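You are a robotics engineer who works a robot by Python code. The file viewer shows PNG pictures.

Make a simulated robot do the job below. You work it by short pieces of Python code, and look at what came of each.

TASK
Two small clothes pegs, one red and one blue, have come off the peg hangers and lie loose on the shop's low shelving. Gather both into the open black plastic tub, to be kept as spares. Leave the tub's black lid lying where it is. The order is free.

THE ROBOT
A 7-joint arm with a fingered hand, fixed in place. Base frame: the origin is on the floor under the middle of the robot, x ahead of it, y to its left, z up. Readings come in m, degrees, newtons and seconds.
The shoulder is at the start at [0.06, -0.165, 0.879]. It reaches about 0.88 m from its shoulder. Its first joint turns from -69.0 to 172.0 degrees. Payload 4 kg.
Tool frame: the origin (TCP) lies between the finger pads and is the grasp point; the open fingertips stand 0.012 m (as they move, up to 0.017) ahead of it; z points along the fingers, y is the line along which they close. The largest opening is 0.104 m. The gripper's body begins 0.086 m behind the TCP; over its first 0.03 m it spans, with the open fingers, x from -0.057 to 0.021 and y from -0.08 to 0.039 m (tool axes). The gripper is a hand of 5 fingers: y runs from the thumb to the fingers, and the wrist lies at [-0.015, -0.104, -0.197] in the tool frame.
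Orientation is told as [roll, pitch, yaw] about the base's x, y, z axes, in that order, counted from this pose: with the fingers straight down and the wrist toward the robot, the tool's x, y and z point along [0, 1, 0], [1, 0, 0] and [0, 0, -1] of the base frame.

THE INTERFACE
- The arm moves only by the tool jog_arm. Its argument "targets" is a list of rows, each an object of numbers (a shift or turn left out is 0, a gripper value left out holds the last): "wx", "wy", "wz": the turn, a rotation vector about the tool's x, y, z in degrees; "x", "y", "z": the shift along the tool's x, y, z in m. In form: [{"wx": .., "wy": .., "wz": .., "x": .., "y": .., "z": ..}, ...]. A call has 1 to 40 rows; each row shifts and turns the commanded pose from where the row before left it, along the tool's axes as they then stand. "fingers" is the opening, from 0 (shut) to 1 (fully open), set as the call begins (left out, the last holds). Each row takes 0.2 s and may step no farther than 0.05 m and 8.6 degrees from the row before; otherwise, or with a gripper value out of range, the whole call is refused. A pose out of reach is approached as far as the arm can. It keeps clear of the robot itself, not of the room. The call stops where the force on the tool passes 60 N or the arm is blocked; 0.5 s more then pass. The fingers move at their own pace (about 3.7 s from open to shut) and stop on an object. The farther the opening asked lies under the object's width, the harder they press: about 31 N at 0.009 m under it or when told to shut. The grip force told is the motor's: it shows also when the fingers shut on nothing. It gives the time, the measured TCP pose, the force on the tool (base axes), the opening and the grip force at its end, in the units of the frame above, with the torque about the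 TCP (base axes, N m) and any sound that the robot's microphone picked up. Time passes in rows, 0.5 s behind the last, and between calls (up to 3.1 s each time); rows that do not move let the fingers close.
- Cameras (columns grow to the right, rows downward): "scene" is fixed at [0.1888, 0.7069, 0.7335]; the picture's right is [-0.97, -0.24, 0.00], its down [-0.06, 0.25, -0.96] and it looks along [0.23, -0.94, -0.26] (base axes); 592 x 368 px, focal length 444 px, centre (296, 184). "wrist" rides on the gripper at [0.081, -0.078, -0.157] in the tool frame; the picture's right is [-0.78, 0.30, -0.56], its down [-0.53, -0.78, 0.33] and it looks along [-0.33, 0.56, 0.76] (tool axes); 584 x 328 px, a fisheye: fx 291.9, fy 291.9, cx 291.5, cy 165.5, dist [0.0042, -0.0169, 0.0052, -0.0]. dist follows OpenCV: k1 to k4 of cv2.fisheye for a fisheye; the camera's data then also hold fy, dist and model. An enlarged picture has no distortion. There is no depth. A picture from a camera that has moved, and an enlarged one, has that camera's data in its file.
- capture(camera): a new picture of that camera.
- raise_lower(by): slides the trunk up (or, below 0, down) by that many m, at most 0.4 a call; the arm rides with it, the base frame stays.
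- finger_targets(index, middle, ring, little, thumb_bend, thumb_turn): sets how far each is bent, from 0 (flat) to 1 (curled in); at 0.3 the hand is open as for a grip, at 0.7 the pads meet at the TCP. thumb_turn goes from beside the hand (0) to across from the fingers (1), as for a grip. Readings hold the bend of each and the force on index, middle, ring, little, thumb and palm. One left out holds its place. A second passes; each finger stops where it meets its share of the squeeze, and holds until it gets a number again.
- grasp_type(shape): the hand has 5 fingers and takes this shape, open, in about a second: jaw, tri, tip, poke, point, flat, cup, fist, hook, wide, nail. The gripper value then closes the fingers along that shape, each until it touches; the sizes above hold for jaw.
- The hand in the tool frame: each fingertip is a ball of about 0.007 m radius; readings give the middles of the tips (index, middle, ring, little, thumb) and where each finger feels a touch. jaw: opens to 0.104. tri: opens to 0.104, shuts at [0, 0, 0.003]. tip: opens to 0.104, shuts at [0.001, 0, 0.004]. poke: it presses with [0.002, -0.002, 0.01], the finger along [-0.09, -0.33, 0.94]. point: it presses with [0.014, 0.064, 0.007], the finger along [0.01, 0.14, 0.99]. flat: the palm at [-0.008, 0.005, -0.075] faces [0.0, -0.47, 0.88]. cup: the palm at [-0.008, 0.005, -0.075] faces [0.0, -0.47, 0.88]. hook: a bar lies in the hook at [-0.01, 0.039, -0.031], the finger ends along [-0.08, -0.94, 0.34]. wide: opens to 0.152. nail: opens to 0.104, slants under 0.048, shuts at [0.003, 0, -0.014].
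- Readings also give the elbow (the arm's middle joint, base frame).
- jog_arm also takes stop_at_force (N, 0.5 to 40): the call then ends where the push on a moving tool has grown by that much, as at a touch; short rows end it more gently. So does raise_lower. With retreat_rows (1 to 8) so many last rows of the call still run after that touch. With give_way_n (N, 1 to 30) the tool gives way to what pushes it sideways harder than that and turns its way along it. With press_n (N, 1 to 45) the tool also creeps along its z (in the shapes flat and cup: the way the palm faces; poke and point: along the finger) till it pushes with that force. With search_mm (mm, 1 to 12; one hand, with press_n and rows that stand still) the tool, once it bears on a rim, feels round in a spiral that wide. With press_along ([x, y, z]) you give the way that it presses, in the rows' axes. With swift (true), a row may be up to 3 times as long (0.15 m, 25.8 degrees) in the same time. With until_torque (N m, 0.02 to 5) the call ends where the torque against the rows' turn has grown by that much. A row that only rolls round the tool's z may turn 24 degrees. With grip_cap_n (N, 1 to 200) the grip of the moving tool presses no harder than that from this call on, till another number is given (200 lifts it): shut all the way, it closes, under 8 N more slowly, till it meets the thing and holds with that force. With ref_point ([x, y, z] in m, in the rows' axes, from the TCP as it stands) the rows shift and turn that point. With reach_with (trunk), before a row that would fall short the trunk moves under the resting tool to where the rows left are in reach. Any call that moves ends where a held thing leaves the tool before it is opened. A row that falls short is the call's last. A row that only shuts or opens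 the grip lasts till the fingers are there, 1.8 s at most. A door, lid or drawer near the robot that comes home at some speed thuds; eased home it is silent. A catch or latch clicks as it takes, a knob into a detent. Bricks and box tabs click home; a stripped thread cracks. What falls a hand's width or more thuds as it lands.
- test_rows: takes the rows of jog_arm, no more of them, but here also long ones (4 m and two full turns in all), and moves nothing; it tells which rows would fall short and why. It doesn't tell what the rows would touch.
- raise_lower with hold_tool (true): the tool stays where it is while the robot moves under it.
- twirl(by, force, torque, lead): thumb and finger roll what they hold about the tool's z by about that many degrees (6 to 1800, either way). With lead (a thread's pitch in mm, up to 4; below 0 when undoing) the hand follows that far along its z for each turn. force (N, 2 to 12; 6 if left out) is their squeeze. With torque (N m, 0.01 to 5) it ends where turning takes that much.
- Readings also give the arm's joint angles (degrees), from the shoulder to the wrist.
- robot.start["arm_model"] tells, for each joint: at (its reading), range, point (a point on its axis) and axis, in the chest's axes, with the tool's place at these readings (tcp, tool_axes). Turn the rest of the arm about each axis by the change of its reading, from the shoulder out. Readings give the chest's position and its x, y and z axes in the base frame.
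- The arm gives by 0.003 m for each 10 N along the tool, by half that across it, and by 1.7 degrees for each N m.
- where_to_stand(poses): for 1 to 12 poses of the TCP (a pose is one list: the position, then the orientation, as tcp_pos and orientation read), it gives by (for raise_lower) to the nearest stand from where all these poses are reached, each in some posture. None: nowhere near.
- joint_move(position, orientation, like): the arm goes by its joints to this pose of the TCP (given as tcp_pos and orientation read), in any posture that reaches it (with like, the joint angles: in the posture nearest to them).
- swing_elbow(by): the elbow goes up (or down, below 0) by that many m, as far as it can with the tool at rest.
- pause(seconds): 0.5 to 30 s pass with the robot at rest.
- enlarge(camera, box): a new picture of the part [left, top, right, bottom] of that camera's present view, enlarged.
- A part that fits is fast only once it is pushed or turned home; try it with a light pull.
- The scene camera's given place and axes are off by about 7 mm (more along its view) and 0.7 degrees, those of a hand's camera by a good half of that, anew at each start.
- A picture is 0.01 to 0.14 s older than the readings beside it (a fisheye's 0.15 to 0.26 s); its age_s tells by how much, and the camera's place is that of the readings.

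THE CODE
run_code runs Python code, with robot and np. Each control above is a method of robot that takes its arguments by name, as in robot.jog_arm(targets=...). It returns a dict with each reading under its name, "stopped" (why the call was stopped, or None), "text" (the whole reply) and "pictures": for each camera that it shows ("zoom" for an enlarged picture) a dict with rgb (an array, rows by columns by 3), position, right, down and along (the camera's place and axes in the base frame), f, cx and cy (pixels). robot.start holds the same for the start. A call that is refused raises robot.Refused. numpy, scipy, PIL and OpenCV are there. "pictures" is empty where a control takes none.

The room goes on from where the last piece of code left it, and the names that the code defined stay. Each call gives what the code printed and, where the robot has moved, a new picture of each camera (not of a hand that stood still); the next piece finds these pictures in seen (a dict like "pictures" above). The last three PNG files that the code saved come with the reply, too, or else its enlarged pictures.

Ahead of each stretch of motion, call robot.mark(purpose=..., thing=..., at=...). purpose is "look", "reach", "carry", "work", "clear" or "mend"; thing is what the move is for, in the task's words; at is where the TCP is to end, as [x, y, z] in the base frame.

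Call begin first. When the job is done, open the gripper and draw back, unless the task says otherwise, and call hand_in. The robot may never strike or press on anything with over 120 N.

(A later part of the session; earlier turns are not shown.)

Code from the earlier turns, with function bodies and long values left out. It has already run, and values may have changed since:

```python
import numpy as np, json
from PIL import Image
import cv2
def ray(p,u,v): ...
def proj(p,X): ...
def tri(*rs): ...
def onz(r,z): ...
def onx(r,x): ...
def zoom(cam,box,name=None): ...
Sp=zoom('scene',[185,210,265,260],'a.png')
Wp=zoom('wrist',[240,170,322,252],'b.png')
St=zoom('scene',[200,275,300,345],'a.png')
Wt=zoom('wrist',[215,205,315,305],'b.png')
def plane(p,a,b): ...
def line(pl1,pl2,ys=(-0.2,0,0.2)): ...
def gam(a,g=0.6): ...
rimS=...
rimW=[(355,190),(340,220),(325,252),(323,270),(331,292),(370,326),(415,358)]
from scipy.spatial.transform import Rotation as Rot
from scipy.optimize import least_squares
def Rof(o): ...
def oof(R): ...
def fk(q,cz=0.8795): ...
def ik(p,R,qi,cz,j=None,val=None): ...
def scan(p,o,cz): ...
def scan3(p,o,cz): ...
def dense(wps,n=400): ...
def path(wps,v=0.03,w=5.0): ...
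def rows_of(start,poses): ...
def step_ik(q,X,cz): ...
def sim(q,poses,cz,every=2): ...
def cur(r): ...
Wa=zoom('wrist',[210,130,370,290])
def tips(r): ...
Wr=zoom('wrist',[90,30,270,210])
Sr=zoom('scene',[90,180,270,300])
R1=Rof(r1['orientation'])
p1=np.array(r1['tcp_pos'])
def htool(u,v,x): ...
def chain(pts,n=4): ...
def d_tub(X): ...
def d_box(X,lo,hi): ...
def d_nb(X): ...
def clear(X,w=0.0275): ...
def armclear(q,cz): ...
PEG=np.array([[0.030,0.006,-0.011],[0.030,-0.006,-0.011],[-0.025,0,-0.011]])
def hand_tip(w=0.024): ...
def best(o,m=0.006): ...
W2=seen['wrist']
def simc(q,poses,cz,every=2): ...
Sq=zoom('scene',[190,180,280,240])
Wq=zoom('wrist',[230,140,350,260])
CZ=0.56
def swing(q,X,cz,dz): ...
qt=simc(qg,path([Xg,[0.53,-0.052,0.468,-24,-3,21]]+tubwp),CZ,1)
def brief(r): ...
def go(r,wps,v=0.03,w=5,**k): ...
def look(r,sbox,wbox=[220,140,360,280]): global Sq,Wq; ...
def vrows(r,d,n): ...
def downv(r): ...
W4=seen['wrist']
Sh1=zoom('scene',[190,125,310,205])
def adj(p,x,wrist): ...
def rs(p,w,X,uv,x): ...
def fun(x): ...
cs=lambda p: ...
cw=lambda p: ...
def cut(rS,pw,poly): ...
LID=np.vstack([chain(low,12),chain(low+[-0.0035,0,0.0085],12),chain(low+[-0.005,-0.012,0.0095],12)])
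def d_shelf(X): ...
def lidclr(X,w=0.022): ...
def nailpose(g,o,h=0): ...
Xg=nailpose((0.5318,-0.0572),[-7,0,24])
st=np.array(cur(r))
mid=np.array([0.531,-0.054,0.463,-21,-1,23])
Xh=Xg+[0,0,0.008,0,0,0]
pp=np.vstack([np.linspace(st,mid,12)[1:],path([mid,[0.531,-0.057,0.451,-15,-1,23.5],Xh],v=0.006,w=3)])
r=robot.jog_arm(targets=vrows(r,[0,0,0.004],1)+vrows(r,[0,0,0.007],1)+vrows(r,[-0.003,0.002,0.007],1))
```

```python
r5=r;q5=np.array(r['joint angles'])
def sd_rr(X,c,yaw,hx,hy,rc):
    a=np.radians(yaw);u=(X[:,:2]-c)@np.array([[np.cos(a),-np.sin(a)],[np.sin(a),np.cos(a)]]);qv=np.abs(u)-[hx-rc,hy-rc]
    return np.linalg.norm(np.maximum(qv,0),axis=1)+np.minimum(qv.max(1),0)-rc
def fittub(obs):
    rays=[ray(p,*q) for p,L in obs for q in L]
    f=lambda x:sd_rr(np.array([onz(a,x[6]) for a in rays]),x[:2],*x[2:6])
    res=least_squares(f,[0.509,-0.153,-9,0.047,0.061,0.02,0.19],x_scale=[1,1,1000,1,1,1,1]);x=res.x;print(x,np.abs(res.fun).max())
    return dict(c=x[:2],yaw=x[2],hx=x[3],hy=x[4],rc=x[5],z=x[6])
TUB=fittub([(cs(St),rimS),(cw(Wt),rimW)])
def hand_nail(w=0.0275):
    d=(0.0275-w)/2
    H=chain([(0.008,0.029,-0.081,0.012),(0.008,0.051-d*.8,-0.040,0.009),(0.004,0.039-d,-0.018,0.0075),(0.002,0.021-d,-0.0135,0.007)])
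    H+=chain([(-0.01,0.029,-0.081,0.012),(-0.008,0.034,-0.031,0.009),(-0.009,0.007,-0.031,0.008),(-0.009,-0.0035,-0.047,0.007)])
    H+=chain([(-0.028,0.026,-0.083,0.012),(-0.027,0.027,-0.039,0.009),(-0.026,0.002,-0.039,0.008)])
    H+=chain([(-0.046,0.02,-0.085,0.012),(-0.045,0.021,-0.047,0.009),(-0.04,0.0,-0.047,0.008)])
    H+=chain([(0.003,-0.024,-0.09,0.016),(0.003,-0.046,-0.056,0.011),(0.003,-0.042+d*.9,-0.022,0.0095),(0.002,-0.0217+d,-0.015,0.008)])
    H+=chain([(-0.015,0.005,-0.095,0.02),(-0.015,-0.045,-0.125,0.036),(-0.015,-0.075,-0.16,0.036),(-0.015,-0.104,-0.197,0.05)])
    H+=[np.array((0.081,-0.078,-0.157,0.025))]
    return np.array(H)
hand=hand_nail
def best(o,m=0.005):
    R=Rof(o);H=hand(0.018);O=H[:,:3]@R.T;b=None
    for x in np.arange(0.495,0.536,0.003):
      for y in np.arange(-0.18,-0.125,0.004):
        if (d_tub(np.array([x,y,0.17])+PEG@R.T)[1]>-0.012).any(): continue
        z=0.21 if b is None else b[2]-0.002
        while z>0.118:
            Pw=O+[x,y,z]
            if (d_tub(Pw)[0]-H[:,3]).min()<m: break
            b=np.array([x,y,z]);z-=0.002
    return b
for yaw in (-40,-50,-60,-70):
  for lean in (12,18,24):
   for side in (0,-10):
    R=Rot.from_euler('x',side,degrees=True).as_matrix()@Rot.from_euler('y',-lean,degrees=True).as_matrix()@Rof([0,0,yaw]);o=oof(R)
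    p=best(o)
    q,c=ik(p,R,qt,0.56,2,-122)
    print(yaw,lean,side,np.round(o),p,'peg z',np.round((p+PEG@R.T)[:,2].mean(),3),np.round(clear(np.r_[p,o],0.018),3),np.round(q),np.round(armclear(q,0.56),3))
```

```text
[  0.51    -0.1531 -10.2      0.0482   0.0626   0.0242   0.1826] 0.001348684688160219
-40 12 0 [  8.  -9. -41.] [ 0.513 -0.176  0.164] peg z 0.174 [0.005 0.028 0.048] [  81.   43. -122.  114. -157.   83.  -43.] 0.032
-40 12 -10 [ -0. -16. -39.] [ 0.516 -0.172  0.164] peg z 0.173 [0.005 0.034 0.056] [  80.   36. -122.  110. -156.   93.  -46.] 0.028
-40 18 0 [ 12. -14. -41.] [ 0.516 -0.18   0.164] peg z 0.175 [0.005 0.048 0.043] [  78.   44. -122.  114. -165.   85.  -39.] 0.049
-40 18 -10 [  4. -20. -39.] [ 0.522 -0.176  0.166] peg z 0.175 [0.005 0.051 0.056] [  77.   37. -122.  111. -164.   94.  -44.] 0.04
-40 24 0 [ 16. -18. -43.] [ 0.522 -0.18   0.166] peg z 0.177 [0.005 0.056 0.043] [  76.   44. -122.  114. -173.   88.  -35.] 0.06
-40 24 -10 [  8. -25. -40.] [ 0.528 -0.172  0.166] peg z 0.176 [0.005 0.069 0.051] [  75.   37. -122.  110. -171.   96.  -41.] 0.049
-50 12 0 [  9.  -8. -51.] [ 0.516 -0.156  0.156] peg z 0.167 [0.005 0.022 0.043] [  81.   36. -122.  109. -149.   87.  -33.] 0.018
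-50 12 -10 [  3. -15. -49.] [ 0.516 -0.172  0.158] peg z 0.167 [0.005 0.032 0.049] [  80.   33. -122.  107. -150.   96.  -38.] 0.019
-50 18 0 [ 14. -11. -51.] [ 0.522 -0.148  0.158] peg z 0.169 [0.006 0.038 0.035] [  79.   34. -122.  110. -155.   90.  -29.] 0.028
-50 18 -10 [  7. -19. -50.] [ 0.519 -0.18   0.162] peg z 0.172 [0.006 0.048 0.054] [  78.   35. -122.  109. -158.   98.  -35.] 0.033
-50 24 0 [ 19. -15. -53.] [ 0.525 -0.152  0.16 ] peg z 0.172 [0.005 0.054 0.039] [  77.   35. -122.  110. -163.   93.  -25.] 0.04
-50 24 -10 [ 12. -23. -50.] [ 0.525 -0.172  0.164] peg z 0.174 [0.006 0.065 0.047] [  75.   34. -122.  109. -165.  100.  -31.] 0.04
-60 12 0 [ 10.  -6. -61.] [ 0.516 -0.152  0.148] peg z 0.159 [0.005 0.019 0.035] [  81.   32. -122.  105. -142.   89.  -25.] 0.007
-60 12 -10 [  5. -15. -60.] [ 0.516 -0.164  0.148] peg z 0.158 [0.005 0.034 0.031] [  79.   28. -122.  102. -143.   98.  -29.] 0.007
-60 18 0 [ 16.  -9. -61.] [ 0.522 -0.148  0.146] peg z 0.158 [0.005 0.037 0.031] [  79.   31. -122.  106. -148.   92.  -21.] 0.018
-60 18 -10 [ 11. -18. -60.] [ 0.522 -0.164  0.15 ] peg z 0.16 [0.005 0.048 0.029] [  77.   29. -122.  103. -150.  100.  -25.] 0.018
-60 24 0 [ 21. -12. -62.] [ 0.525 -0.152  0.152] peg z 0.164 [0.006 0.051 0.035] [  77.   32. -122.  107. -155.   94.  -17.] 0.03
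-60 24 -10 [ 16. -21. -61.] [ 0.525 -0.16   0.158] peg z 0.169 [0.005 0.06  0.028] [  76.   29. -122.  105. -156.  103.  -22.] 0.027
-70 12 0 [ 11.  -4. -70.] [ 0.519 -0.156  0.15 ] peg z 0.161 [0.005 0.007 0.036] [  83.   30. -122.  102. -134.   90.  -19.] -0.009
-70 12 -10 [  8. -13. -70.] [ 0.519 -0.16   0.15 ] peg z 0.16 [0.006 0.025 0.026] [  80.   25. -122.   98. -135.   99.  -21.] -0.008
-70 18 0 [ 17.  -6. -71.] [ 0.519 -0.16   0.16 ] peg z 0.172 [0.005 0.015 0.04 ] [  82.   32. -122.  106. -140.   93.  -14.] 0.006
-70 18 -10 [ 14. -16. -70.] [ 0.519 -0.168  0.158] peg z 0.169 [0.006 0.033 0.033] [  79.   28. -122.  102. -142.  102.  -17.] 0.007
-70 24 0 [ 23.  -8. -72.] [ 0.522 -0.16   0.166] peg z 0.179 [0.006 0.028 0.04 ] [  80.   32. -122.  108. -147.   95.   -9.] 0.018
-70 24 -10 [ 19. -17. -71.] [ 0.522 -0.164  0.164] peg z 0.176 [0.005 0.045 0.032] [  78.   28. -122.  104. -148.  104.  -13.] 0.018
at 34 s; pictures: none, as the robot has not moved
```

```python
def simc(q,poses,cz,every=2,w=0.006,lid=False):
    for i,X in enumerate(poses):
        q=step_ik(q,X,cz)
        if i%every==0 or i==len(poses)-1:
            pg=X[:3]+PEG@Rof(X[3:]).T
            print(np.round(X[:3],3),np.round(X[3:]),np.round(q),'el',np.round(fk(q,cz)[2][3],2),'clr',np.round(clear(X,w),3),np.round(armclear(q,cz),3),'lid',lidclr(X,w).min(),'peg',np.round(min(d_tub(pg)[0].min(),np.linalg.norm(pg[:,None]-LID[None],axis=2).min()),3))
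    return q
PEG=np.array([[0.028,0.004,-0.011],[0.028,-0.009,-0.011],[-0.028,-0.002,-0.008]])
front=[[0.39,-0.06,0.425,-3,-3,-20],[0.378,-0.085,0.32,5,-5,-36],[0.435,-0.135,0.225,12,-18,-50]]
Xhov=np.array([0.508,-0.152,0.193,14,-19,-57]);Xrel=np.array([0.521,-0.154,0.151,14,-13,-58])
wps=[[0.505,-0.043,0.46,-8,-2,17],[0.44,-0.045,0.46,-7,-2,-3]]+front+[Xhov]
pp=path([cur(r5)]+wps,v=0.03,w=5)
q=simc(q5,pp,CZ,1)
print();q=simc(q,path([Xhov,[0.519,-0.154,0.175,14,-16,-58],Xrel],v=0.01),CZ,1,0.018)
print(robot.test_rows(targets=rows_of(cur(r5),pp))['text'])
```

```text
[ 0.525 -0.054  0.452] [-7. -1. 22.] [ 108.   43.  -96.  116. -109.   72. -127.] el [ 0.31 -0.38  0.64] clr [0.276 0.012 0.249] 0.022 lid 0.024 peg 0.016
[ 0.513 -0.045  0.459] [-8. -2. 19.] [ 110.   42.  -96.  119. -111.   75. -120.] el [ 0.31 -0.38  0.65] clr [0.283 0.017 0.256] 0.027 lid 0.0348 peg 0.024
[ 0.496 -0.043  0.46 ] [-8. -2. 14.] [ 111.   41.  -96.  122. -111.   80. -112.] el [ 0.31 -0.37  0.66] clr [0.285 0.027 0.257] 0.04 lid 0.0379 peg 0.026
[ 0.479 -0.043  0.46 ] [-8. -2.  9.] [ 112.   40.  -96.  125. -111.   84. -105.] el [ 0.32 -0.37  0.66] clr [0.286 0.027 0.257] 0.054 lid 0.0425 peg 0.029
[ 0.463 -0.044  0.46 ] [-8. -2.  4.] [ 113.   38.  -96.  127. -110.   89.  -98.] el [ 0.32 -0.36  0.67] clr [0.286 0.028 0.257] 0.067 lid 0.045 peg 0.031
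[ 0.447 -0.045  0.46 ] [-7. -2. -1.] [ 114.   37.  -95.  129. -108.   93.  -91.] el [ 0.32 -0.35  0.67] clr [0.287 0.028 0.257] 0.072 lid 0.0485 peg 0.038
[ 0.432 -0.046  0.459] [-7. -2. -6.] [ 114.   36.  -95.  131. -107.   96.  -83.] el [ 0.32 -0.35  0.68] clr [0.287 0.027 0.257] 0.074 lid 0.0479 peg 0.047
[ 0.416 -0.049  0.452] [ -6.  -2. -10.] [ 114.   35.  -95.  134. -105.  100.  -75.] el [ 0.33 -0.34  0.68] clr [0.282 0.024 0.251] 0.076 lid 0.0432 peg 0.058
[ 0.4   -0.054  0.44 ] [ -5.  -3. -15.] [ 114.   34.  -96.  137. -105.  102.  -67.] el [ 0.33 -0.34  0.68] clr [0.273 0.019 0.242] 0.074 lid 0.0402 peg 0.071
[ 0.39  -0.06   0.425] [ -3.  -3. -20.] [ 112.   34.  -97.  139. -106.  104.  -59.] el [ 0.33 -0.34  0.67] clr [0.26  0.019 0.23 ] 0.071 lid 0.0384 peg 0.083
[ 0.385 -0.065  0.404] [ -1.  -3. -24.] [ 110.   33. -100.  141. -109.  105.  -52.] el [ 0.34 -0.34  0.66] clr [0.241 0.012 0.212] 0.071 lid 0.0332 peg 0.089
[ 0.381 -0.071  0.376] [  1.  -4. -29.] [ 106.   33. -104.  143. -114.  106.  -44.] el [ 0.34 -0.33  0.64] clr [0.214 0.016 0.186] 0.074 lid 0.0401 peg 0.098
[ 0.379 -0.078  0.347] [  3.  -4. -32.] [ 102.   33. -108.  144. -120.  107.  -37.] el [ 0.35 -0.33  0.62] clr [0.187 0.021 0.161] 0.082 lid 0.0505 peg 0.113
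[ 0.378 -0.086  0.318] [  5.  -5. -36.] [  98.   33. -112.  144. -126.  107.  -31.] el [ 0.35 -0.33  0.6 ] clr [0.162 0.03  0.138] 0.096 lid 0.0642 peg 0.131
[ 0.384 -0.097  0.292] [  7.  -8. -40.] [  95.   32. -117.  143. -134.  109.  -26.] el [ 0.36 -0.33  0.58] clr [0.137 0.038 0.117] 0.106 lid 0.0798 peg 0.142
[ 0.395 -0.108  0.271] [  9. -11. -43.] [  92.   31. -122.  140. -140.  111.  -22.] el [ 0.36 -0.33  0.56] clr [0.114 0.042 0.1  ] 0.09 lid 0.0939 peg 0.117
[ 0.41  -0.121  0.25 ] [ 10. -15. -46.] [  89.   30. -126.  136. -145.  112.  -20.] el [ 0.36 -0.32  0.55] clr [0.089 0.05  0.083] 0.076 lid 0.1082 peg 0.091
[ 0.429 -0.132  0.23 ] [ 12. -18. -49.] [  87.   30. -128.  131. -149.  111.  -18.] el [ 0.36 -0.32  0.53] clr [0.062 0.04  0.065] 0.064 lid 0.1174 peg 0.066
[ 0.452 -0.141  0.214] [ 13. -18. -52.] [  86.   30. -128.  125. -150.  109.  -18.] el [ 0.36 -0.32  0.53] clr [0.038 0.026 0.049] 0.053 lid 0.1096 peg 0.043
[ 0.479 -0.147  0.202] [ 13. -19. -55.] [  85.   30. -128.  120. -150.  106.  -19.] el [ 0.36 -0.32  0.52] clr [0.02  0.023 0.04 ] 0.042 lid 0.1043 peg 0.019
[ 0.498 -0.151  0.196] [ 14. -19. -56.] [  85.   29. -127.  115. -150.  103.  -20.] el [ 0.36 -0.32  0.52] clr [0.013 0.029 0.036] 0.034 lid 0.1022 peg 0.017
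[ 0.508 -0.152  0.193] [ 14. -19. -57.] [  85.   29. -127.  113. -149.  102.  -20.] el [ 0.36 -0.31  0.52] clr [0.016 0.032 0.035] 0.029 lid 0.0972 peg 0.024

[ 0.51  -0.152  0.191] [ 14. -19. -57.] [  84.   29. -127.  112. -149.  102.  -20.] el [ 0.36 -0.31  0.52] clr [0.013 0.033 0.035] 0.028 lid 0.0957 peg 0.025
[ 0.514 -0.153  0.186] [ 14. -18. -58.] [  84.   29. -127.  111. -149.  100.  -21.] el [ 0.36 -0.32  0.52] clr [0.014 0.036 0.034] 0.026 lid 0.0936 peg 0.027
[ 0.518 -0.154  0.178] [ 14. -16. -58.] [  84.   29. -126.  110. -149.   98.  -21.] el [ 0.36 -0.32  0.52] clr [0.014 0.034 0.034] 0.022 lid 0.0924 peg 0.024
[ 0.52  -0.154  0.169] [ 14. -15. -58.] [  83.   29. -126.  109. -149.   96.  -21.] el [ 0.36 -0.32  0.51] clr [0.012 0.036 0.034] 0.021 lid 0.0942 peg 0.019
[ 0.521 -0.154  0.16 ] [ 14. -14. -58.] [  82.   30. -126.  108. -149.   95.  -21.] el [ 0.36 -0.32  0.51] clr [0.008 0.039 0.034] 0.02 lid 0.0972 peg 0.017
[ 0.521 -0.154  0.154] [ 14. -13. -58.] [  82.   30. -126.  107. -149.   93.  -21.] el [ 0.36 -0.32  0.5 ] clr [0.006 0.042 0.035] 0.019 lid 0.0998 peg 0.017
[ 0.521 -0.154  0.151] [ 14. -13. -58.] [  81.   30. -126.  107. -149.   93.  -21.] el [ 0.36 -0.32  0.5 ] clr [0.004 0.043 0.035] 0.019 lid 0.1013 peg 0.016
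every row is in reach
fingertips at the last pose, as now bent (base frame): [[0.51, -0.152, 0.21], [0.48, -0.145, 0.24], [0.462, -0.152, 0.242], [0.452, -0.157, 0.244], [0.498, -0.136, 0.204]]
at 34 s; pictures: scene, wrist
```

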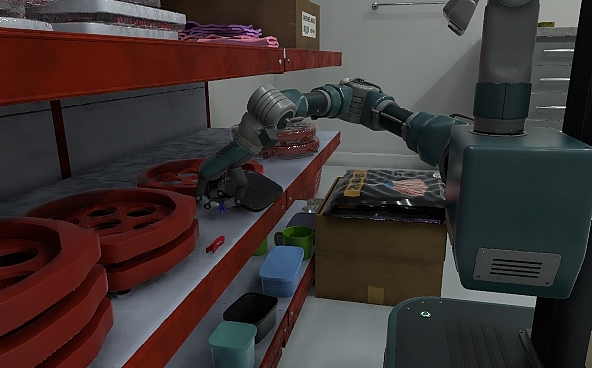

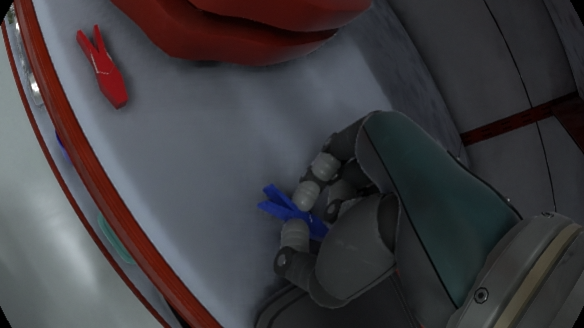

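```python
front=[[0.379,-0.045,0.43,-3,-2,-22],[0.375,-0.065,0.32,3,-4,-38],[0.435,-0.130,0.227,12,-19,-50]]
Xhov=np.array([0.511,-0.152,0.195,14,-19,-57])
wps=[[0.505,-0.043,0.46,-8,-2,17],[0.435,-0.043,0.462,-7,-2,-4]]+front+[Xhov]
pp=path([cur(r5)]+wps,v=0.028,w=5)
print(np.min([clear(X,0.006) for X in pp[2:]],axis=0));t=robot.test_rows(targets=rows_of(cur(r5),pp))['text'];print(t[:40])
assert t.startswith('every row')
robot.mark(purpose='carry',thing='blue clothes peg',at=[0.521,-0.154,0.153])
r=robot.jog_arm(targets=rows_of(cur(r5),pp));brief(r)
look(r,[190,240,330,345],[170,100,398,328])
```

```text
[0.0164 0.0192 0.0363]
every row is in reach
fingertips at the 
None [0.5104, -0.1509, 0.1954, 14.3, -19.2, -57.1] q [94.1, 20.9, -138.5, 113.1, -140.2, 96.0, -10.6] el [0.3837, -0.2752, 0.5669] F [0.0, 0.3, -0.1] w 0.0051 3.4 [2.8, 0.0, 0.0, 0.0, 2.8, 0.1]
at 39 s; pictures: scene, wrist, a.png, b.png
```

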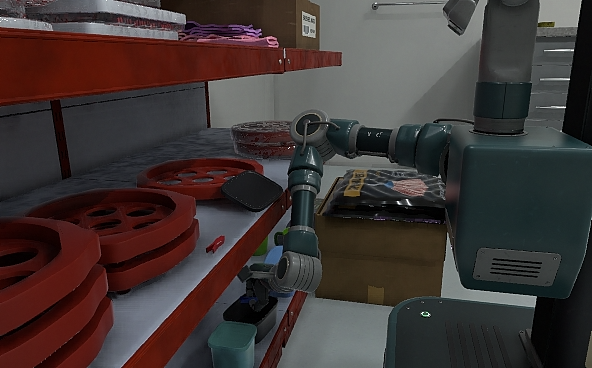

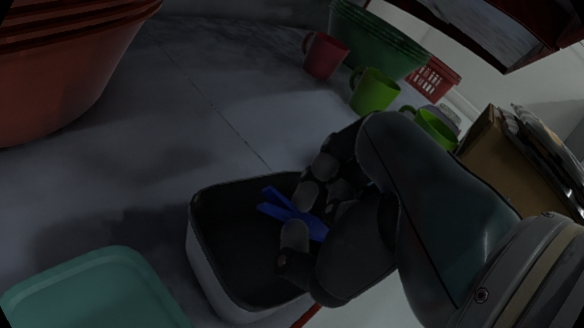

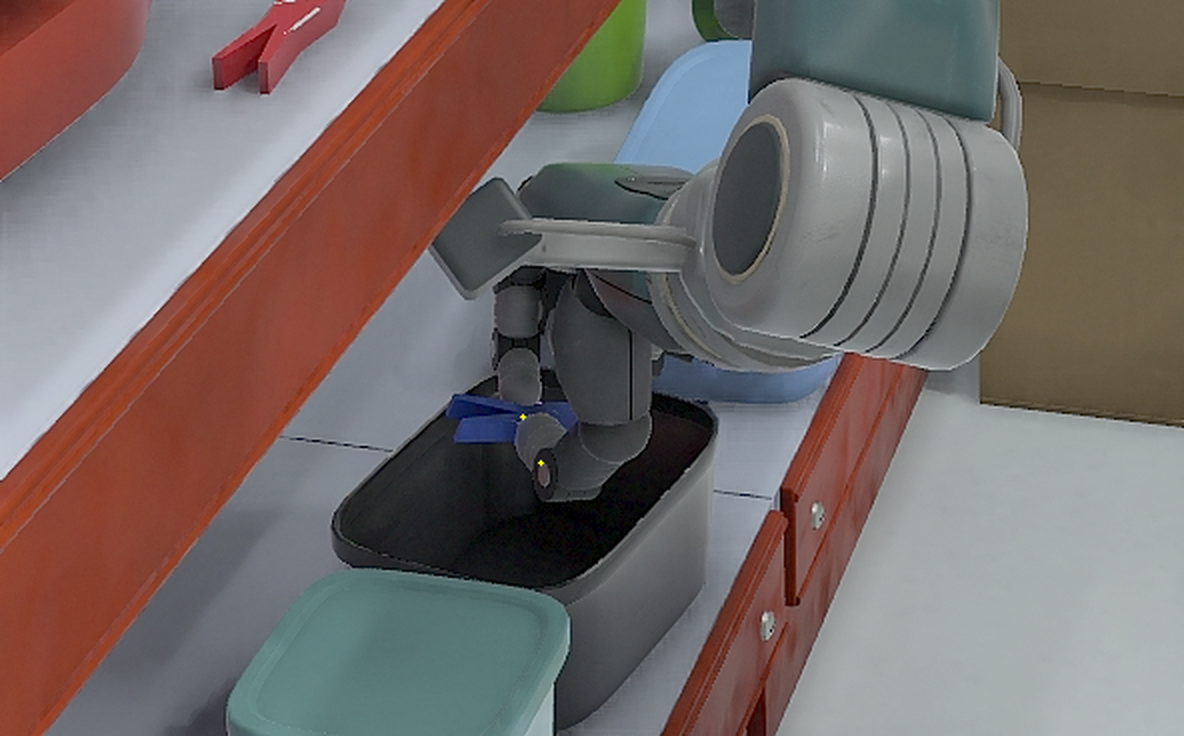

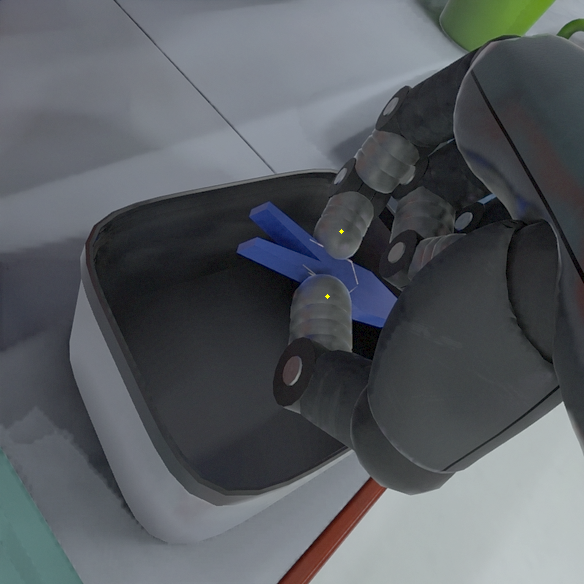

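```python
r6=r;q6=np.array(r['joint angles']);Wq6=Wq
rimW2=[(330,171),(280,174),(200,188),(122,207),(96,226),(86,250),(92,283),(125,372),(160,450),(190,484),(222,497),(260,494),(310,474),(350,450)]
TUB=fittub([(cs(St),rimS),(cw(Wt),rimW),(cw(Wq6),rimW2)])
for o in ([14,-13,-58],[16,-14,-57],[18,-14,-58],[18,-12,-58],[20,-13,-60]):
    p=best(o);q=step_ik(q6,np.r_[p,o],CZ);print(o,p,np.round((p+PEG@Rof(o).T)[:,2],3),np.round(clear(np.r_[p,o],0.018),3),np.round(armclear(q,CZ),3))
```

```text
[  0.5097  -0.1531 -11.27     0.0474   0.0631   0.0244   0.1824] 0.0027812679828412706
[14, -13, -58] [ 0.522 -0.152  0.154] [0.172 0.169 0.155] [0.005 0.04  0.033] 0.009
[16, -14, -57] [ 0.522 -0.16   0.158] [0.177 0.174 0.157] [0.005 0.046 0.042] 0.015
[18, -14, -58] [ 0.525 -0.148  0.156] [0.176 0.172 0.155] [0.005 0.049 0.031] 0.013
[18, -12, -58] [ 0.522 -0.152  0.156] [0.176 0.173 0.155] [0.005 0.046 0.036] 0.016
[20, -13, -60] [ 0.525 -0.152  0.154] [0.174 0.171 0.152] [0.005 0.052 0.035] 0.014
at 39 s; pictures: none, as the robot has not moved
```

```python
Xrel=np.array([0.522,-0.153,0.157,17,-12.5,-57.5])
r=go(r,[[0.520,-0.153,0.178,16,-15.5,-57.5],Xrel],v=0.008,stop_at_force=2.5)
print(r.get('touch'))
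if r['stopped'] is None:
    robot.mark(purpose='clear',thing='blue clothes peg',at=[0.435,-0.13,0.227])
    r=robot.jog_arm(targets=[dict(z=0.0)]*2,fingers=0.19);print(r['text'])
look(r,[190,260,330,365],[170,100,398,328])
```

```text
None [0.5216, -0.1522, 0.1562, 17.0, -12.5, -57.6] q [88.8, 25.9, -135.8, 108.9, -146.2, 88.2, -12.0] el [0.3721, -0.302, 0.5382] F [-0.3, -1.0, 0.2] w 0.0051 2.8 [2.8, 0.0, 0.0, 0.0, 2.8, 0.0]
[[0.0005, 0.0023, -0.01], None, None, None, [0.0011, -0.0073, -0.0131]]
time: 42.9
tcp_pos: [0.5215, -0.1521, 0.1565]
orientation: [17.0, -12.5, -57.6]
ft_force: [-0.4, -0.1, 0.2]
mean force: [-0.19, 0.12, 0.06]
ft_torque: [0.0, 0.03, -0.03]
width: 0.0207
finger_force: 0.1
shape: nail
bend: [0.72, 0.93, 0.96, 0.97, 0.5, 1.0]
finger forces: [0.0, 0.0, 0.0, 0.1, 0.2, 0.1]
fingertips: [[0.0034, 0.017, -0.0141], [-0.0078, -0.0039, -0.0472], [-0.0247, -0.0065, -0.0559], [-0.0366, -0.0081, -0.0636], [0.0032, -0.0171, -0.015]]
joint angles: [88.8, 25.9, -135.8, 109.0, -146.2, 88.3, -12.0]
elbow: [0.3721, -0.302, 0.5382]
joints allow a turn about the tool's z of: [230.0, -20.0]
trunk travel left (down, up): [-0.053, 0.857]
chest position: [0.0021, -0.0014, 0.5582]
chest axes: [[1.0, 0.0, -0.0026], [0.0, 1.0, 0.002], [0.0026, -0.002, 1.0]]
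at 43 s; pictures: scene, wrist, a.png, b.png
```

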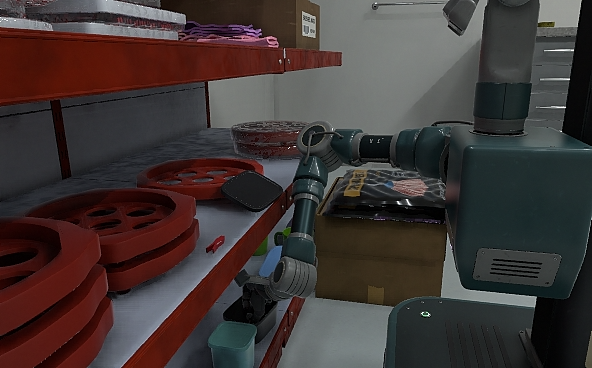

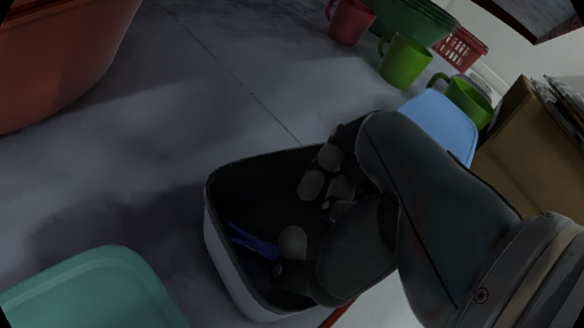

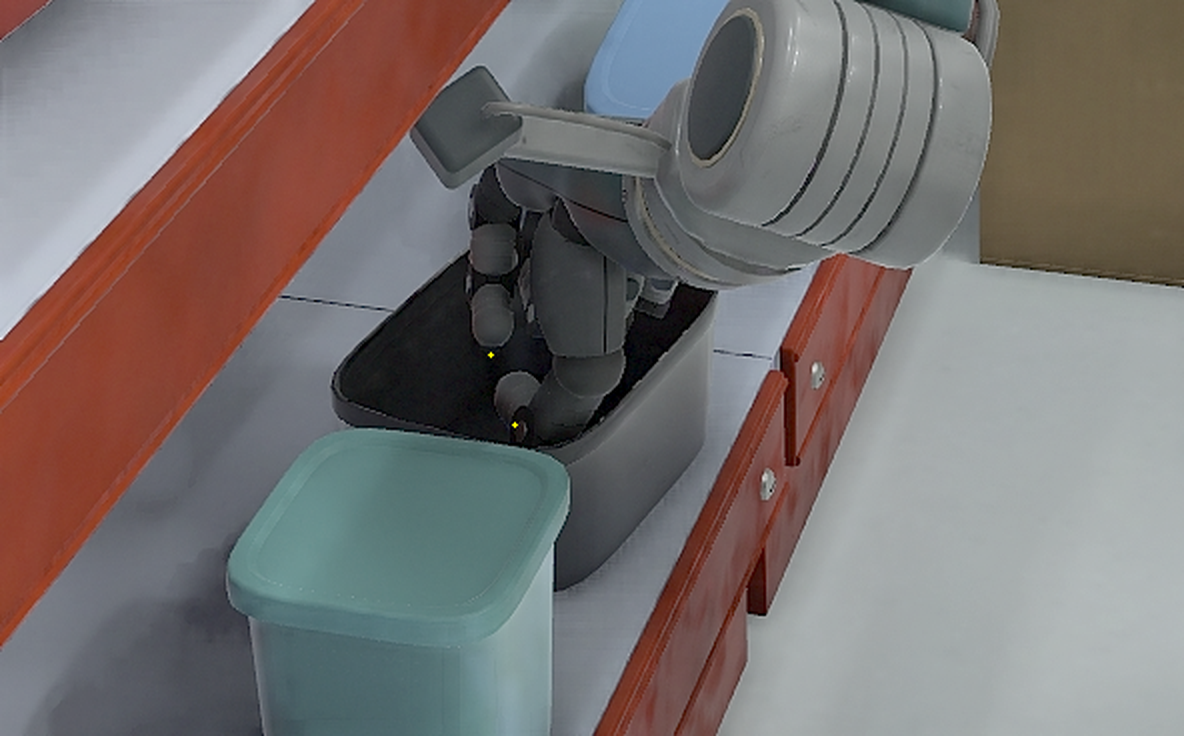

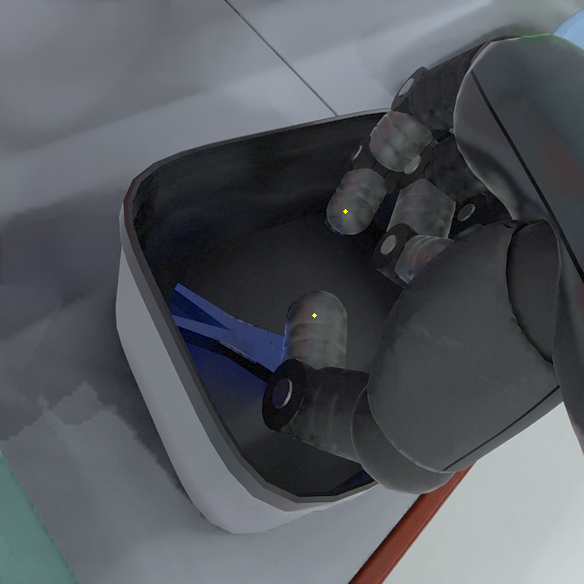

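```python
r7=r;q7=np.array(r['joint angles'])
for k,a,b in (('PIP',(254,527),(443,5)),('DIP',(327,634),(369,102)),('tIP',(724,643),(244,516))):
    X,e=tri(ray(cs(Sh1),a[0]/2,a[1]/2),ray(cw(Wa),*b));print(k,R1.T@(X-p1),e)
C,e=tri(ray(cs(Sp),107,197),ray(cw(Wp),283,97),ray(cw(Wr),425,327),ray(cw(W2),645/3-.33,358/3-.33));print(C,e)
C2,e=tri(ray(cs(Sr),345,104),ray(cw(Wr),466,247),ray(cw(W2),712/3-.33,250/3-.33));print(C2,e)
print(tri(ray(cw(Wp),283,97),ray(cw(Wr),425,327),ray(cw(W2),645/3-.33,358/3-.33)))
OUT=np.array([onz(ray(cw(Wr),*q),C[2]) for q in [(0,138),(130,220),(200,256),(330,296),(385,319),(425,327),(490,298),(560,259),(584,237)]]);print(OUT)
print([onz(ray(cw(W2),u/3-.33,v/3-.33),C[2]) for u,v in [(590,348),(645,358),(700,330),(830,265)]])
print([onz(ray(cw(W2),u/3-.33,v/3-.33),C2[2]) for u,v in [(600,200),(660,235),(712,250),(770,222),(900,172)]])
Sn=zoom('scene',[185,210,265,260]);Image.fromarray(np.vstack([Sp['rgb'],Sn['rgb']])).save('a.png')
a=np.array(Image.fromarray(gam(W4['rgb'],0.5)).resize((1752,984),Image.LANCZOS))
for X in OUT[2:]:
    for dz in (0,0.025): cv2.circle(a,tuple((proj(cw(W4),X+[0,0,dz])*3+1).astype(int)),3,(255,255,0),-1)
Image.fromarray(a[:450,150:1250]).save('b.png')
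```

```text
PIP [ 0.0119  0.0506 -0.0398] [0.00031803149051356854, 0.00031803149051347454]
DIP [ 0.0089  0.038  -0.0181] [9.450402017240865e-05, 9.450402017237595e-05]
tIP [ 0.0083 -0.0446 -0.0218] [0.00029222083143083763, 0.0002922208314308577]
[0.5192 0.0657 0.4476] [0.0022951591704878697, 0.0018095708990936204, 0.0011678196001257903, 0.0012546989623092206]
[0.5203 0.0693 0.4894] [0.0016282962330840469, 0.0009492848296027854, 0.000732639862557232]
(array([0.5155, 0.0667, 0.4547]), [2.8669752824266206e-05, 9.305383536907524e-05, 0.00010686650205649896])
[[0.4966 0.1746 0.4476]
 [0.4964 0.1427 0.4476]
 [0.4985 0.1253 0.4476]
 [0.5105 0.0938 0.4476]
 [0.5144 0.0776 0.4476]
 [0.5202 0.0666 0.4476]
 [0.5453 0.0543 0.4476]
 [0.5804 0.0401 0.4476]
 [0.598  0.0362 0.4476]]
[array([0.514 , 0.0784, 0.4476]), array([0.5204, 0.0666, 0.4476]), array([0.5365, 0.0592, 0.4476]), array([0.5825, 0.0387, 0.4476])]
[array([0.515 , 0.0925, 0.4894]), array([0.5166, 0.0791, 0.4894]), array([0.5213, 0.0692, 0.4894]), array([0.5375, 0.0628, 0.4894]), array([0.5803, 0.0436, 0.4894])]
at 43 s; pictures: a.png, b.png
```

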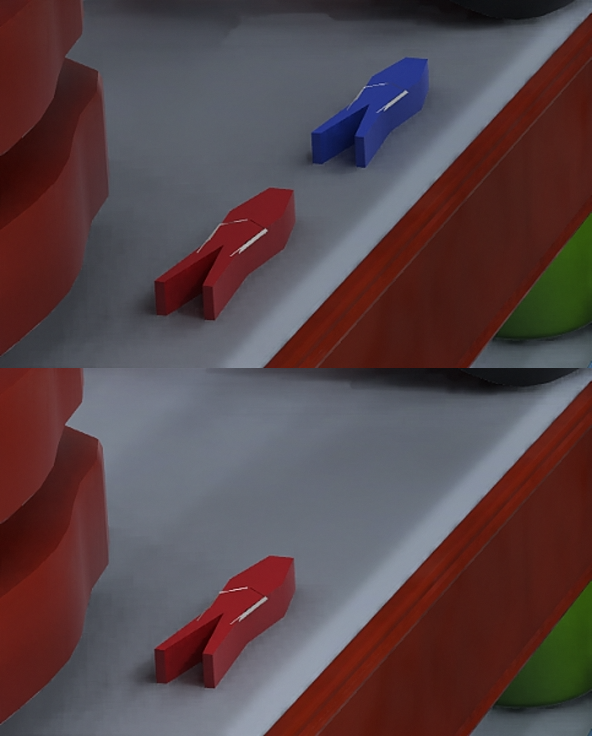

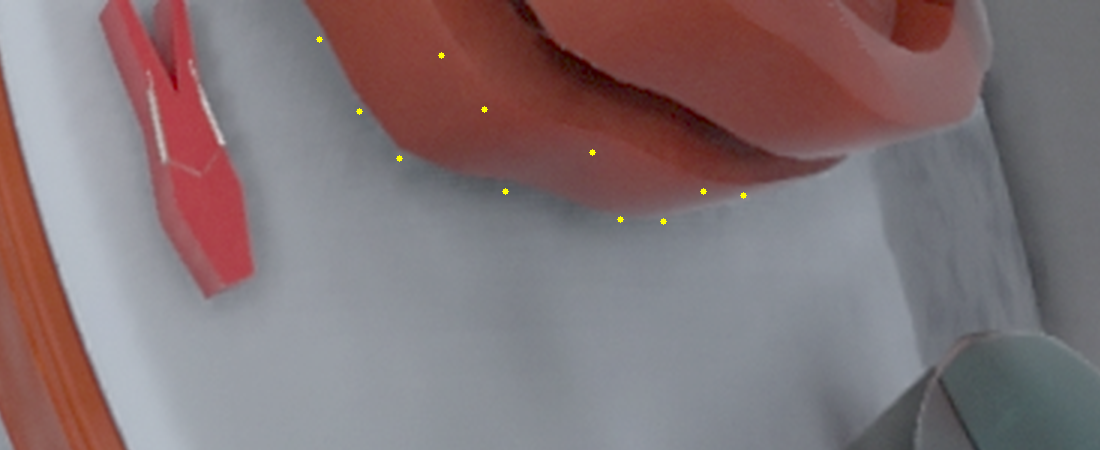

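```python
_hn=hand_nail
def hand(w=0.0275):
    H=_hn(w).copy();H[:8,0]-=0.0035;H[8:10,0]-=0.002;return H
STK=np.array(chain([(0.4964,0.1427),(0.4975,0.1253),(0.509,0.0938),(0.5125,0.0776),(0.517,0.0665),(0.5453,0.0545),(0.5804,0.0401)],25))
side=[(0.007,0.1088),(0.0047,0.087),(0.0063,0.069),(0.003,0.0538)]
RP=np.array(chain([(0.479+a,b) for a,b in side]+[(0.479-a,b) for a,b in side[::-1]],25))
def redclr(X,w):
    H=hand(w);Pw=np.array(X[:3])+H[:,:3]@Rof(X[3:]).T
    ds=np.hypot(np.linalg.norm(Pw[:,None,:2]-STK[None],axis=2).min(1),np.maximum(Pw[:,2]-0.52,0))-H[:,3]
    dp=np.hypot(np.linalg.norm(Pw[:,None,:2]-RP[None],axis=2).min(1),np.maximum(Pw[:,2]-0.449,0))-H[:,3]
    return np.round([ds.min(),dp[:12].min(),dp[40:52].min()],4)
for yaw in (-28,-33,-38):
  for yg in (0.071,0.074):
    for w in (0.025,):
        X=nailpose((0.4782,yg),[6,0,yaw]);print(yaw,yg,w,X,redclr(X,w))
Xr=nailpose((0.4782,0.073),[6,0,-33]);Xrh=Xr+[0,0,0.009,0,0,0]
back=[[0.520,-0.153,0.178,16,-15.5,-57.5],[0.505,-0.151,0.199,14,-19,-56]]
wpa=back+[[0.435,-0.125,0.229,12,-19,-50],[0.377,-0.04,0.32,8,-2,-40],[0.378,0.02,0.43,8,0,-33],[0.435,0.055,0.47,7,0,-33],[0.472,0.064,0.459,6,0,-33],Xrh]
pp=path([cur(r7)]+wpa,v=0.03)
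q=simc(q7,pp,CZ,1,0.025)
for X in pp[-7:]:print(redclr(X,0.025))
print(robot.test_rows(targets=rows_of(cur(r7),pp))['text'])
```

```text
-28 0.071 0.025 [  0.4781   0.0699   0.4333   6.       0.     -28.    ] [0.0068 0.0049 0.0054]
-28 0.074 0.025 [  0.4781   0.0729   0.4333   6.       0.     -28.    ] [0.0042 0.0043 0.0057]
-33 0.071 0.025 [  0.478    0.0699   0.4333   6.       0.     -33.    ] [0.01   0.0043 0.0047]
-33 0.074 0.025 [  0.478    0.0729   0.4333   6.       0.     -33.    ] [0.0074 0.0037 0.005 ]
-38 0.071 0.025 [  0.4779   0.07     0.4333   6.       0.     -38.    ] [0.0131 0.0036 0.0038]
-38 0.074 0.025 [  0.4779   0.073    0.4333   6.       0.     -38.    ] [0.0106 0.003  0.0041]
[ 0.521 -0.153  0.166] [ 17. -14. -58.] [  89.   26. -136.  110. -146.   90.  -12.] el [ 0.37 -0.3   0.54] clr [0.009 0.04  0.035] 0.018 lid 0.0962 peg 0.018
[ 0.518 -0.153  0.185] [ 15. -17. -57.] [  91.   25. -136.  112. -144.   94.  -13.] el [ 0.37 -0.29  0.55] clr [0.013 0.034 0.035] 0.019 lid 0.0916 peg 0.029
[ 0.499 -0.15   0.203] [ 14. -19. -55.] [  93.   24. -136.  116. -143.   99.  -13.] el [ 0.38 -0.29  0.56] clr [0.017 0.022 0.037] 0.03 lid 0.0973 peg 0.023
[ 0.473 -0.142  0.213] [ 13. -19. -53.] [  93.   24. -136.  122. -143.  102.  -12.] el [ 0.38 -0.29  0.57] clr [0.03  0.015 0.036] 0.044 lid 0.1015 peg 0.032
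[ 0.448 -0.132  0.222] [ 12. -19. -51.] [  93.   23. -136.  126. -142.  106.  -10.] el [ 0.38 -0.28  0.57] clr [0.05  0.026 0.045] 0.055 lid 0.1142 peg 0.052
[ 0.427 -0.119  0.236] [ 12. -19. -49.] [  94.   21. -134.  131. -140.  109.   -9.] el [ 0.38 -0.27  0.57] clr [0.069 0.043 0.06 ] 0.065 lid 0.1175 peg 0.073
[ 0.41  -0.103  0.252] [ 11. -16. -47.] [  96.   21. -131.  134. -137.  109.  -10.] el [ 0.38 -0.27  0.58] clr [0.091 0.051 0.077] 0.078 lid 0.1057 peg 0.096
[ 0.396 -0.086  0.268] [ 10. -11. -45.] [  97.   22. -127.  137. -132.  107.  -12.] el [ 0.38 -0.28  0.59] clr [0.111 0.046 0.089] 0.085 lid 0.0958 peg 0.119
[ 0.386 -0.069  0.285] [  9.  -7. -43.] [  99.   23. -122.  139. -127.  105.  -15.] el [ 0.38 -0.28  0.6 ] clr [0.13  0.042 0.103] 0.076 lid 0.0871 peg 0.142
[ 0.379 -0.051  0.305] [  8.  -3. -41.] [ 102.   23. -116.  140. -121.  103.  -18.] el [ 0.37 -0.28  0.62] clr [0.15  0.036 0.12 ] 0.066 lid 0.0794 peg 0.151
[ 0.377 -0.035  0.328] [  8.  -2. -39.] [ 104.   22. -112.  139. -116.  102.  -21.] el [ 0.37 -0.28  0.63] clr [0.173 0.026 0.14 ] 0.056 lid 0.0746 peg 0.144
[ 0.377 -0.021  0.353] [  8.  -1. -37.] [ 107.   22. -108.  139. -111.  102.  -25.] el [ 0.37 -0.27  0.65] clr [0.198 0.02  0.163] 0.047 lid 0.0709 peg 0.138
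[ 0.377 -0.008  0.379] [  8.  -1. -35.] [ 109.   22. -104.  138. -107.  102.  -28.] el [ 0.37 -0.27  0.66] clr [0.225 0.019 0.187] 0.042 lid 0.0701 peg 0.136
[0.378 0.004 0.404] [  8.  -0. -34.] [ 112.   21. -100.  136. -103.  102.  -31.] el [ 0.36 -0.27  0.68] clr [0.251 0.018 0.211] 0.04 lid 0.0746 peg 0.134
[0.378 0.019 0.428] [  8.  -0. -33.] [114.  19. -96. 133. -99. 102. -33.] el [ 0.36 -0.26  0.69] clr [0.278 0.028 0.234] 0.04 lid 0.0883 peg 0.138
[0.39  0.034 0.449] [  8.   0. -33.] [116.  18. -94. 129. -97. 103. -37.] el [ 0.36 -0.25  0.7 ] clr [0.299 0.03  0.252] 0.041 lid 0.1018 peg 0.14
[0.411 0.045 0.463] [  7.   0. -33.] [116.  17. -94. 123. -97. 103. -42.] el [ 0.36 -0.24  0.71] clr [0.312 0.034 0.263] 0.041 lid 0.1099 peg 0.137
[0.437 0.056 0.47 ] [  7.   0. -33.] [116.  16. -95. 117. -98. 102. -46.] el [ 0.36 -0.24  0.71] clr [0.32  0.038 0.268] 0.039 lid 0.1101 peg 0.135
[0.464 0.061 0.464] [  6.   0. -33.] [ 115.   14.  -96.  112. -100.  100.  -51.] el [ 0.36 -0.23  0.7 ] clr [0.315 0.032 0.262] 0.033 lid 0.1055 peg 0.132
[0.476 0.068 0.451] [  6.   0. -33.] [ 113.   13.  -98.  110. -102.   99.  -52.] el [ 0.37 -0.22  0.69] clr [0.307 0.019 0.25 ] 0.028 lid 0.1051 peg 0.136
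[0.478 0.072 0.442] [  6.   0. -33.] [ 112.   12.  -98.  109. -103.   98.  -51.] el [ 0.37 -0.22  0.69] clr [0.3   0.01  0.242] 0.028 lid 0.1057 peg 0.139
[0.1146 0.0781 0.1097]
[0.0963 0.0634 0.0961]
[0.0719 0.0475 0.0769]
[0.0456 0.0346 0.0563]
[0.0249 0.0217 0.0319]
[0.0126 0.0117 0.0146]
[0.0082 0.0059 0.0074]
every row is in reach
fingertips at the last pose, as now bent (base frame): [[0.495, 0.062, 0.458], [0.47, 0.062, 0.49], [0.458, 0.048, 0.497], [0.45, 0.038, 0.502], [0.466, 0.081, 0.459]]
at 43 s; pictures: scene, wrist
```

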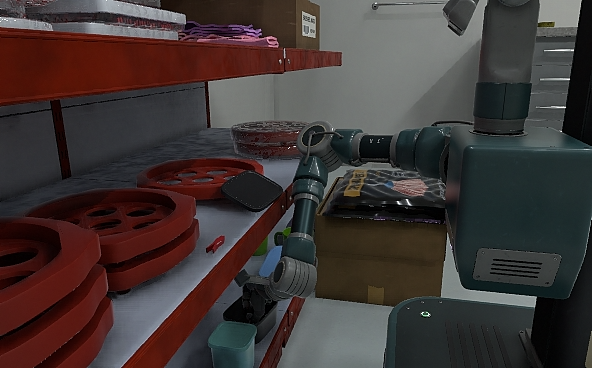

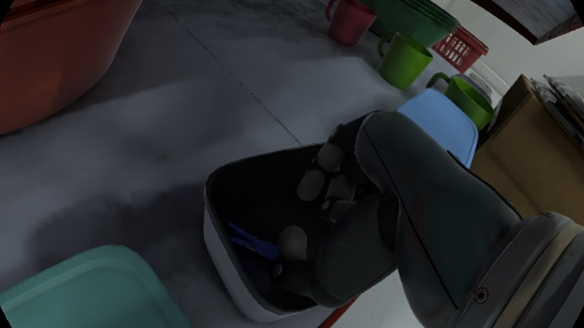

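```python
Xr=nailpose((0.4782,0.073),[6,0,-29]);Xrh=Xr+[0,-0.001,0.009,0,0,0]
robot.mark(purpose='clear',thing='black plastic tub',at=[0.505,-0.151,0.197])
r=go(r7,[[0.520,-0.153,0.178,16,-15.5,-57.5],[0.505,-0.151,0.197,14,-19,-56]],v=0.018)
assert r['stopped'] is None
robot.mark(purpose='reach',thing='red clothes peg',at=[float(v) for v in Xr[:3]])
r=go(r,[[0.432,-0.122,0.225,12,-19,-49],[0.375,-0.035,0.32,8,-2,-39],[0.376,0.02,0.43,8,0,-32],[0.435,0.053,0.468,7,0,-30],[0.471,0.063,0.458,6,0,-29],Xrh],v=0.03,fingers=0.24)
look(r,[165,190,285,270],[180,90,380,290])
```

```text
None [0.5063, -0.1512, 0.198, 14.1, -18.6, -56.1] q [92.7, 24.1, -136.0, 114.9, -143.2, 97.5, -13.4] el [0.3769, -0.2902, 0.5562] F [0.1, 0.3, -0.1] w 0.0207 0.0 [0.0, 0.0, 0.0, 0.0, 0.0, 0.0]
None [0.4772, 0.0716, 0.4416, 5.7, 0.2, -29.0] q [117.3, 12.5, -102.6, 110.5, -100.5, 92.2, -53.3] el [0.3612, -0.2211, 0.7083] F [-0.8, -0.8, -0.2] w 0.0239 0.1 [0.1, 0.0, 0.0, 0.1, 0.0, 0.0]
at 49 s; pictures: scene, wrist, a.png, b.png
```

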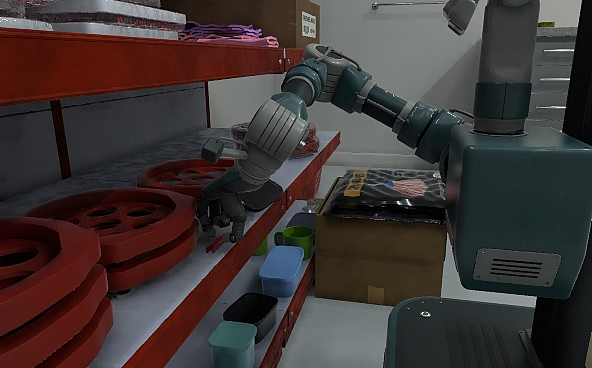

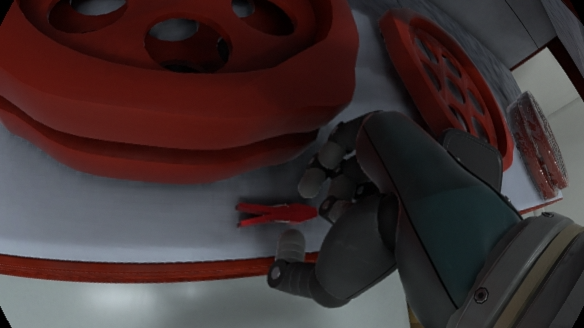

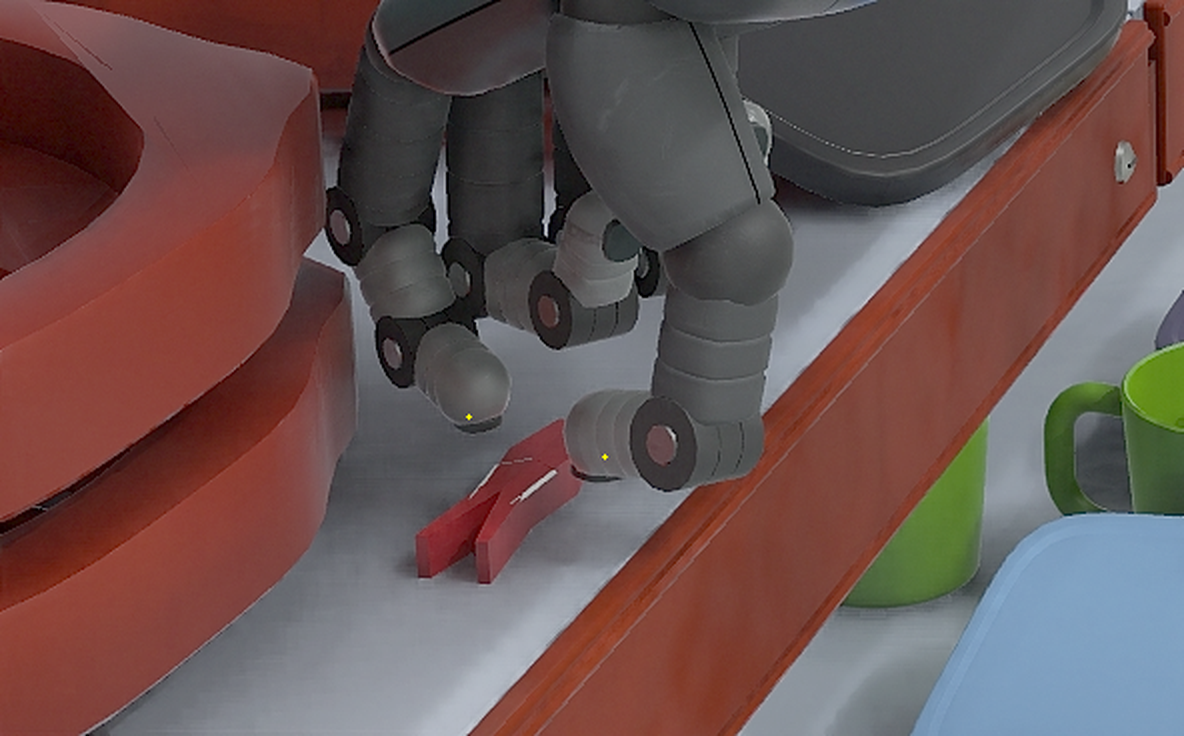

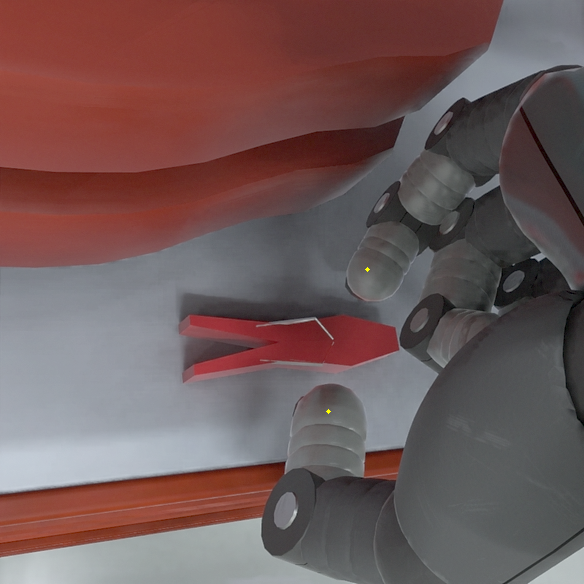

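```python
r8=r
for k,q in dict(t1=(190,318),t2=(197,366),notch=(276,344),w1=(341,314),w2=(349,366),n1=(396,328),n2=(400,347),spring=(333,342)).items(): print(k,onz(ray(cw(Wq),*q),0.4467))
print(tips(r)[[0,4]],redclr(np.array(cur(r)),0.024))
print('PIP face',tri(ray(cs(Sq),340/2,228/2),ray(cw(Wq),443,123)))
print('upper corner',tri(ray(cs(Sq),326/2,228/2),ray(cw(Wq),418,109)),onz(ray(cw(Wq),418,109),0.4894))
for dy in (0.001,0.003,0.005):
  for yaw in (-29,-32): print(dy,yaw,redclr(np.array([0.478,0.0716+dy,0.433,5.7,0,yaw]),0.024))
```

```text
t1 [0.4848 0.1095 0.4467]
t2 [0.4741 0.1087 0.4467]
notch [0.4784 0.0892 0.4467]
w1 [0.4855 0.0705 0.4467]
w2 [0.4725 0.0705 0.4467]
n1 [0.4817 0.0548 0.4467]
n2 [0.4768 0.0546 0.4467]
spring [0.4785 0.0739 0.4467]
[[0.4952 0.0638 0.4546]
 [0.4609 0.0824 0.4575]] [0.0061 0.0049 0.0078]
PIP face (array([0.5226, 0.056 , 0.4818]), [0.0004554181289428746, 0.00045541812894304366])
upper corner (array([0.5216, 0.0657, 0.4855]), [0.0007013472977386532, 0.0007013472977387555]) [0.5197 0.0691 0.4894]
0.001 -29 [0.0048 0.0037 0.0051]
0.001 -32 [0.0067 0.0034 0.0046]
0.003 -29 [0.0031 0.0033 0.0053]
0.003 -32 [0.0051 0.003  0.0048]
0.005 -29 [0.0013 0.0029 0.0054]
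0.005 -32 [0.0035 0.0026 0.0048]
at 49 s; pictures: none, as the robot has not moved
```

```python
st=np.array(cur(r));Xd=np.array([0.4780,0.0740,0.4365,5,0,-30.5])
dv=[float(x) for x in Rof(Xd[3:]).T@[0,0,-1.]]
r=robot.jog_arm(targets=rows_of(st,np.linspace(st,Xd,3)[1:])+[dict(z=0.0)]*3,press_n=3,press_along=dv);brief(r);print(r.get('touch'),r.get('mean force'))
if r['tcp_pos'][2]<0.4335:
    r=robot.jog_arm(targets=[dict(z=0.0)]*7,fingers=0.0,grip_cap_n=5,press_n=3,press_along=downv(r));print(r['text'])
look(r,[165,190,285,270],[180,90,380,290])
```

```text
None [0.4772, 0.0733, 0.4312, 5.3, -0.5, -30.2] q [116.4, 11.2, -103.6, 110.1, -101.1, 92.6, -51.4] el [0.3647, -0.2128, 0.7039] F [0.1, 0.6, 2.6] w 0.0244 0.1 [1.0, 0.0, 0.1, 0.0, 0.7, 0.0]
[[0.0047, 0.0167, -0.0074], None, None, None, [-0.0021, -0.0226, -0.0081]] [0.31, 0.1, 0.39]
time: 52.7
tcp_pos: [0.4774, 0.0736, 0.4311]
orientation: [5.3, -0.5, -30.2]
ft_force: [-0.2, 0.0, 2.7]
mean force: [0.69, -0.29, 2.88]
ft_torque: [-0.03, -0.03, 0.0]
width: 0.0065
finger_force: 5.1
shape: nail
bend: [0.75, 1.0, 1.0, 1.0, 0.5, 1.0]
finger forces: [6.6, 0.0, 0.0, 0.1, 5.0, 0.0]
fingertips: [[0.0042, 0.0081, -0.0145], [-0.0087, -0.003, -0.0569], [-0.0245, -0.0059, -0.0646], [-0.037, -0.0059, -0.0695], [0.0031, -0.0127, -0.0152]]
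touch: [[0.0021, 0.0062, -0.0095], -, -, -, [0.0035, -0.0071, -0.0145]]
joint angles: [116.4, 11.1, -103.6, 110.0, -101.1, 92.6, -51.5]
elbow: [0.3623, -0.211, 0.7045]
joints allow a turn about the tool's z of: [270.0, -100.0]
trunk travel left (down, up): [-0.053, 0.857]
chest position: [0.0015, -0.001, 0.558]
chest axes: [[1.0, 0.0, -0.0022], [0.0, 1.0, 0.001], [0.0022, -0.001, 1.0]]
at 53 s; pictures: scene, wrist, a.png, b.png
```

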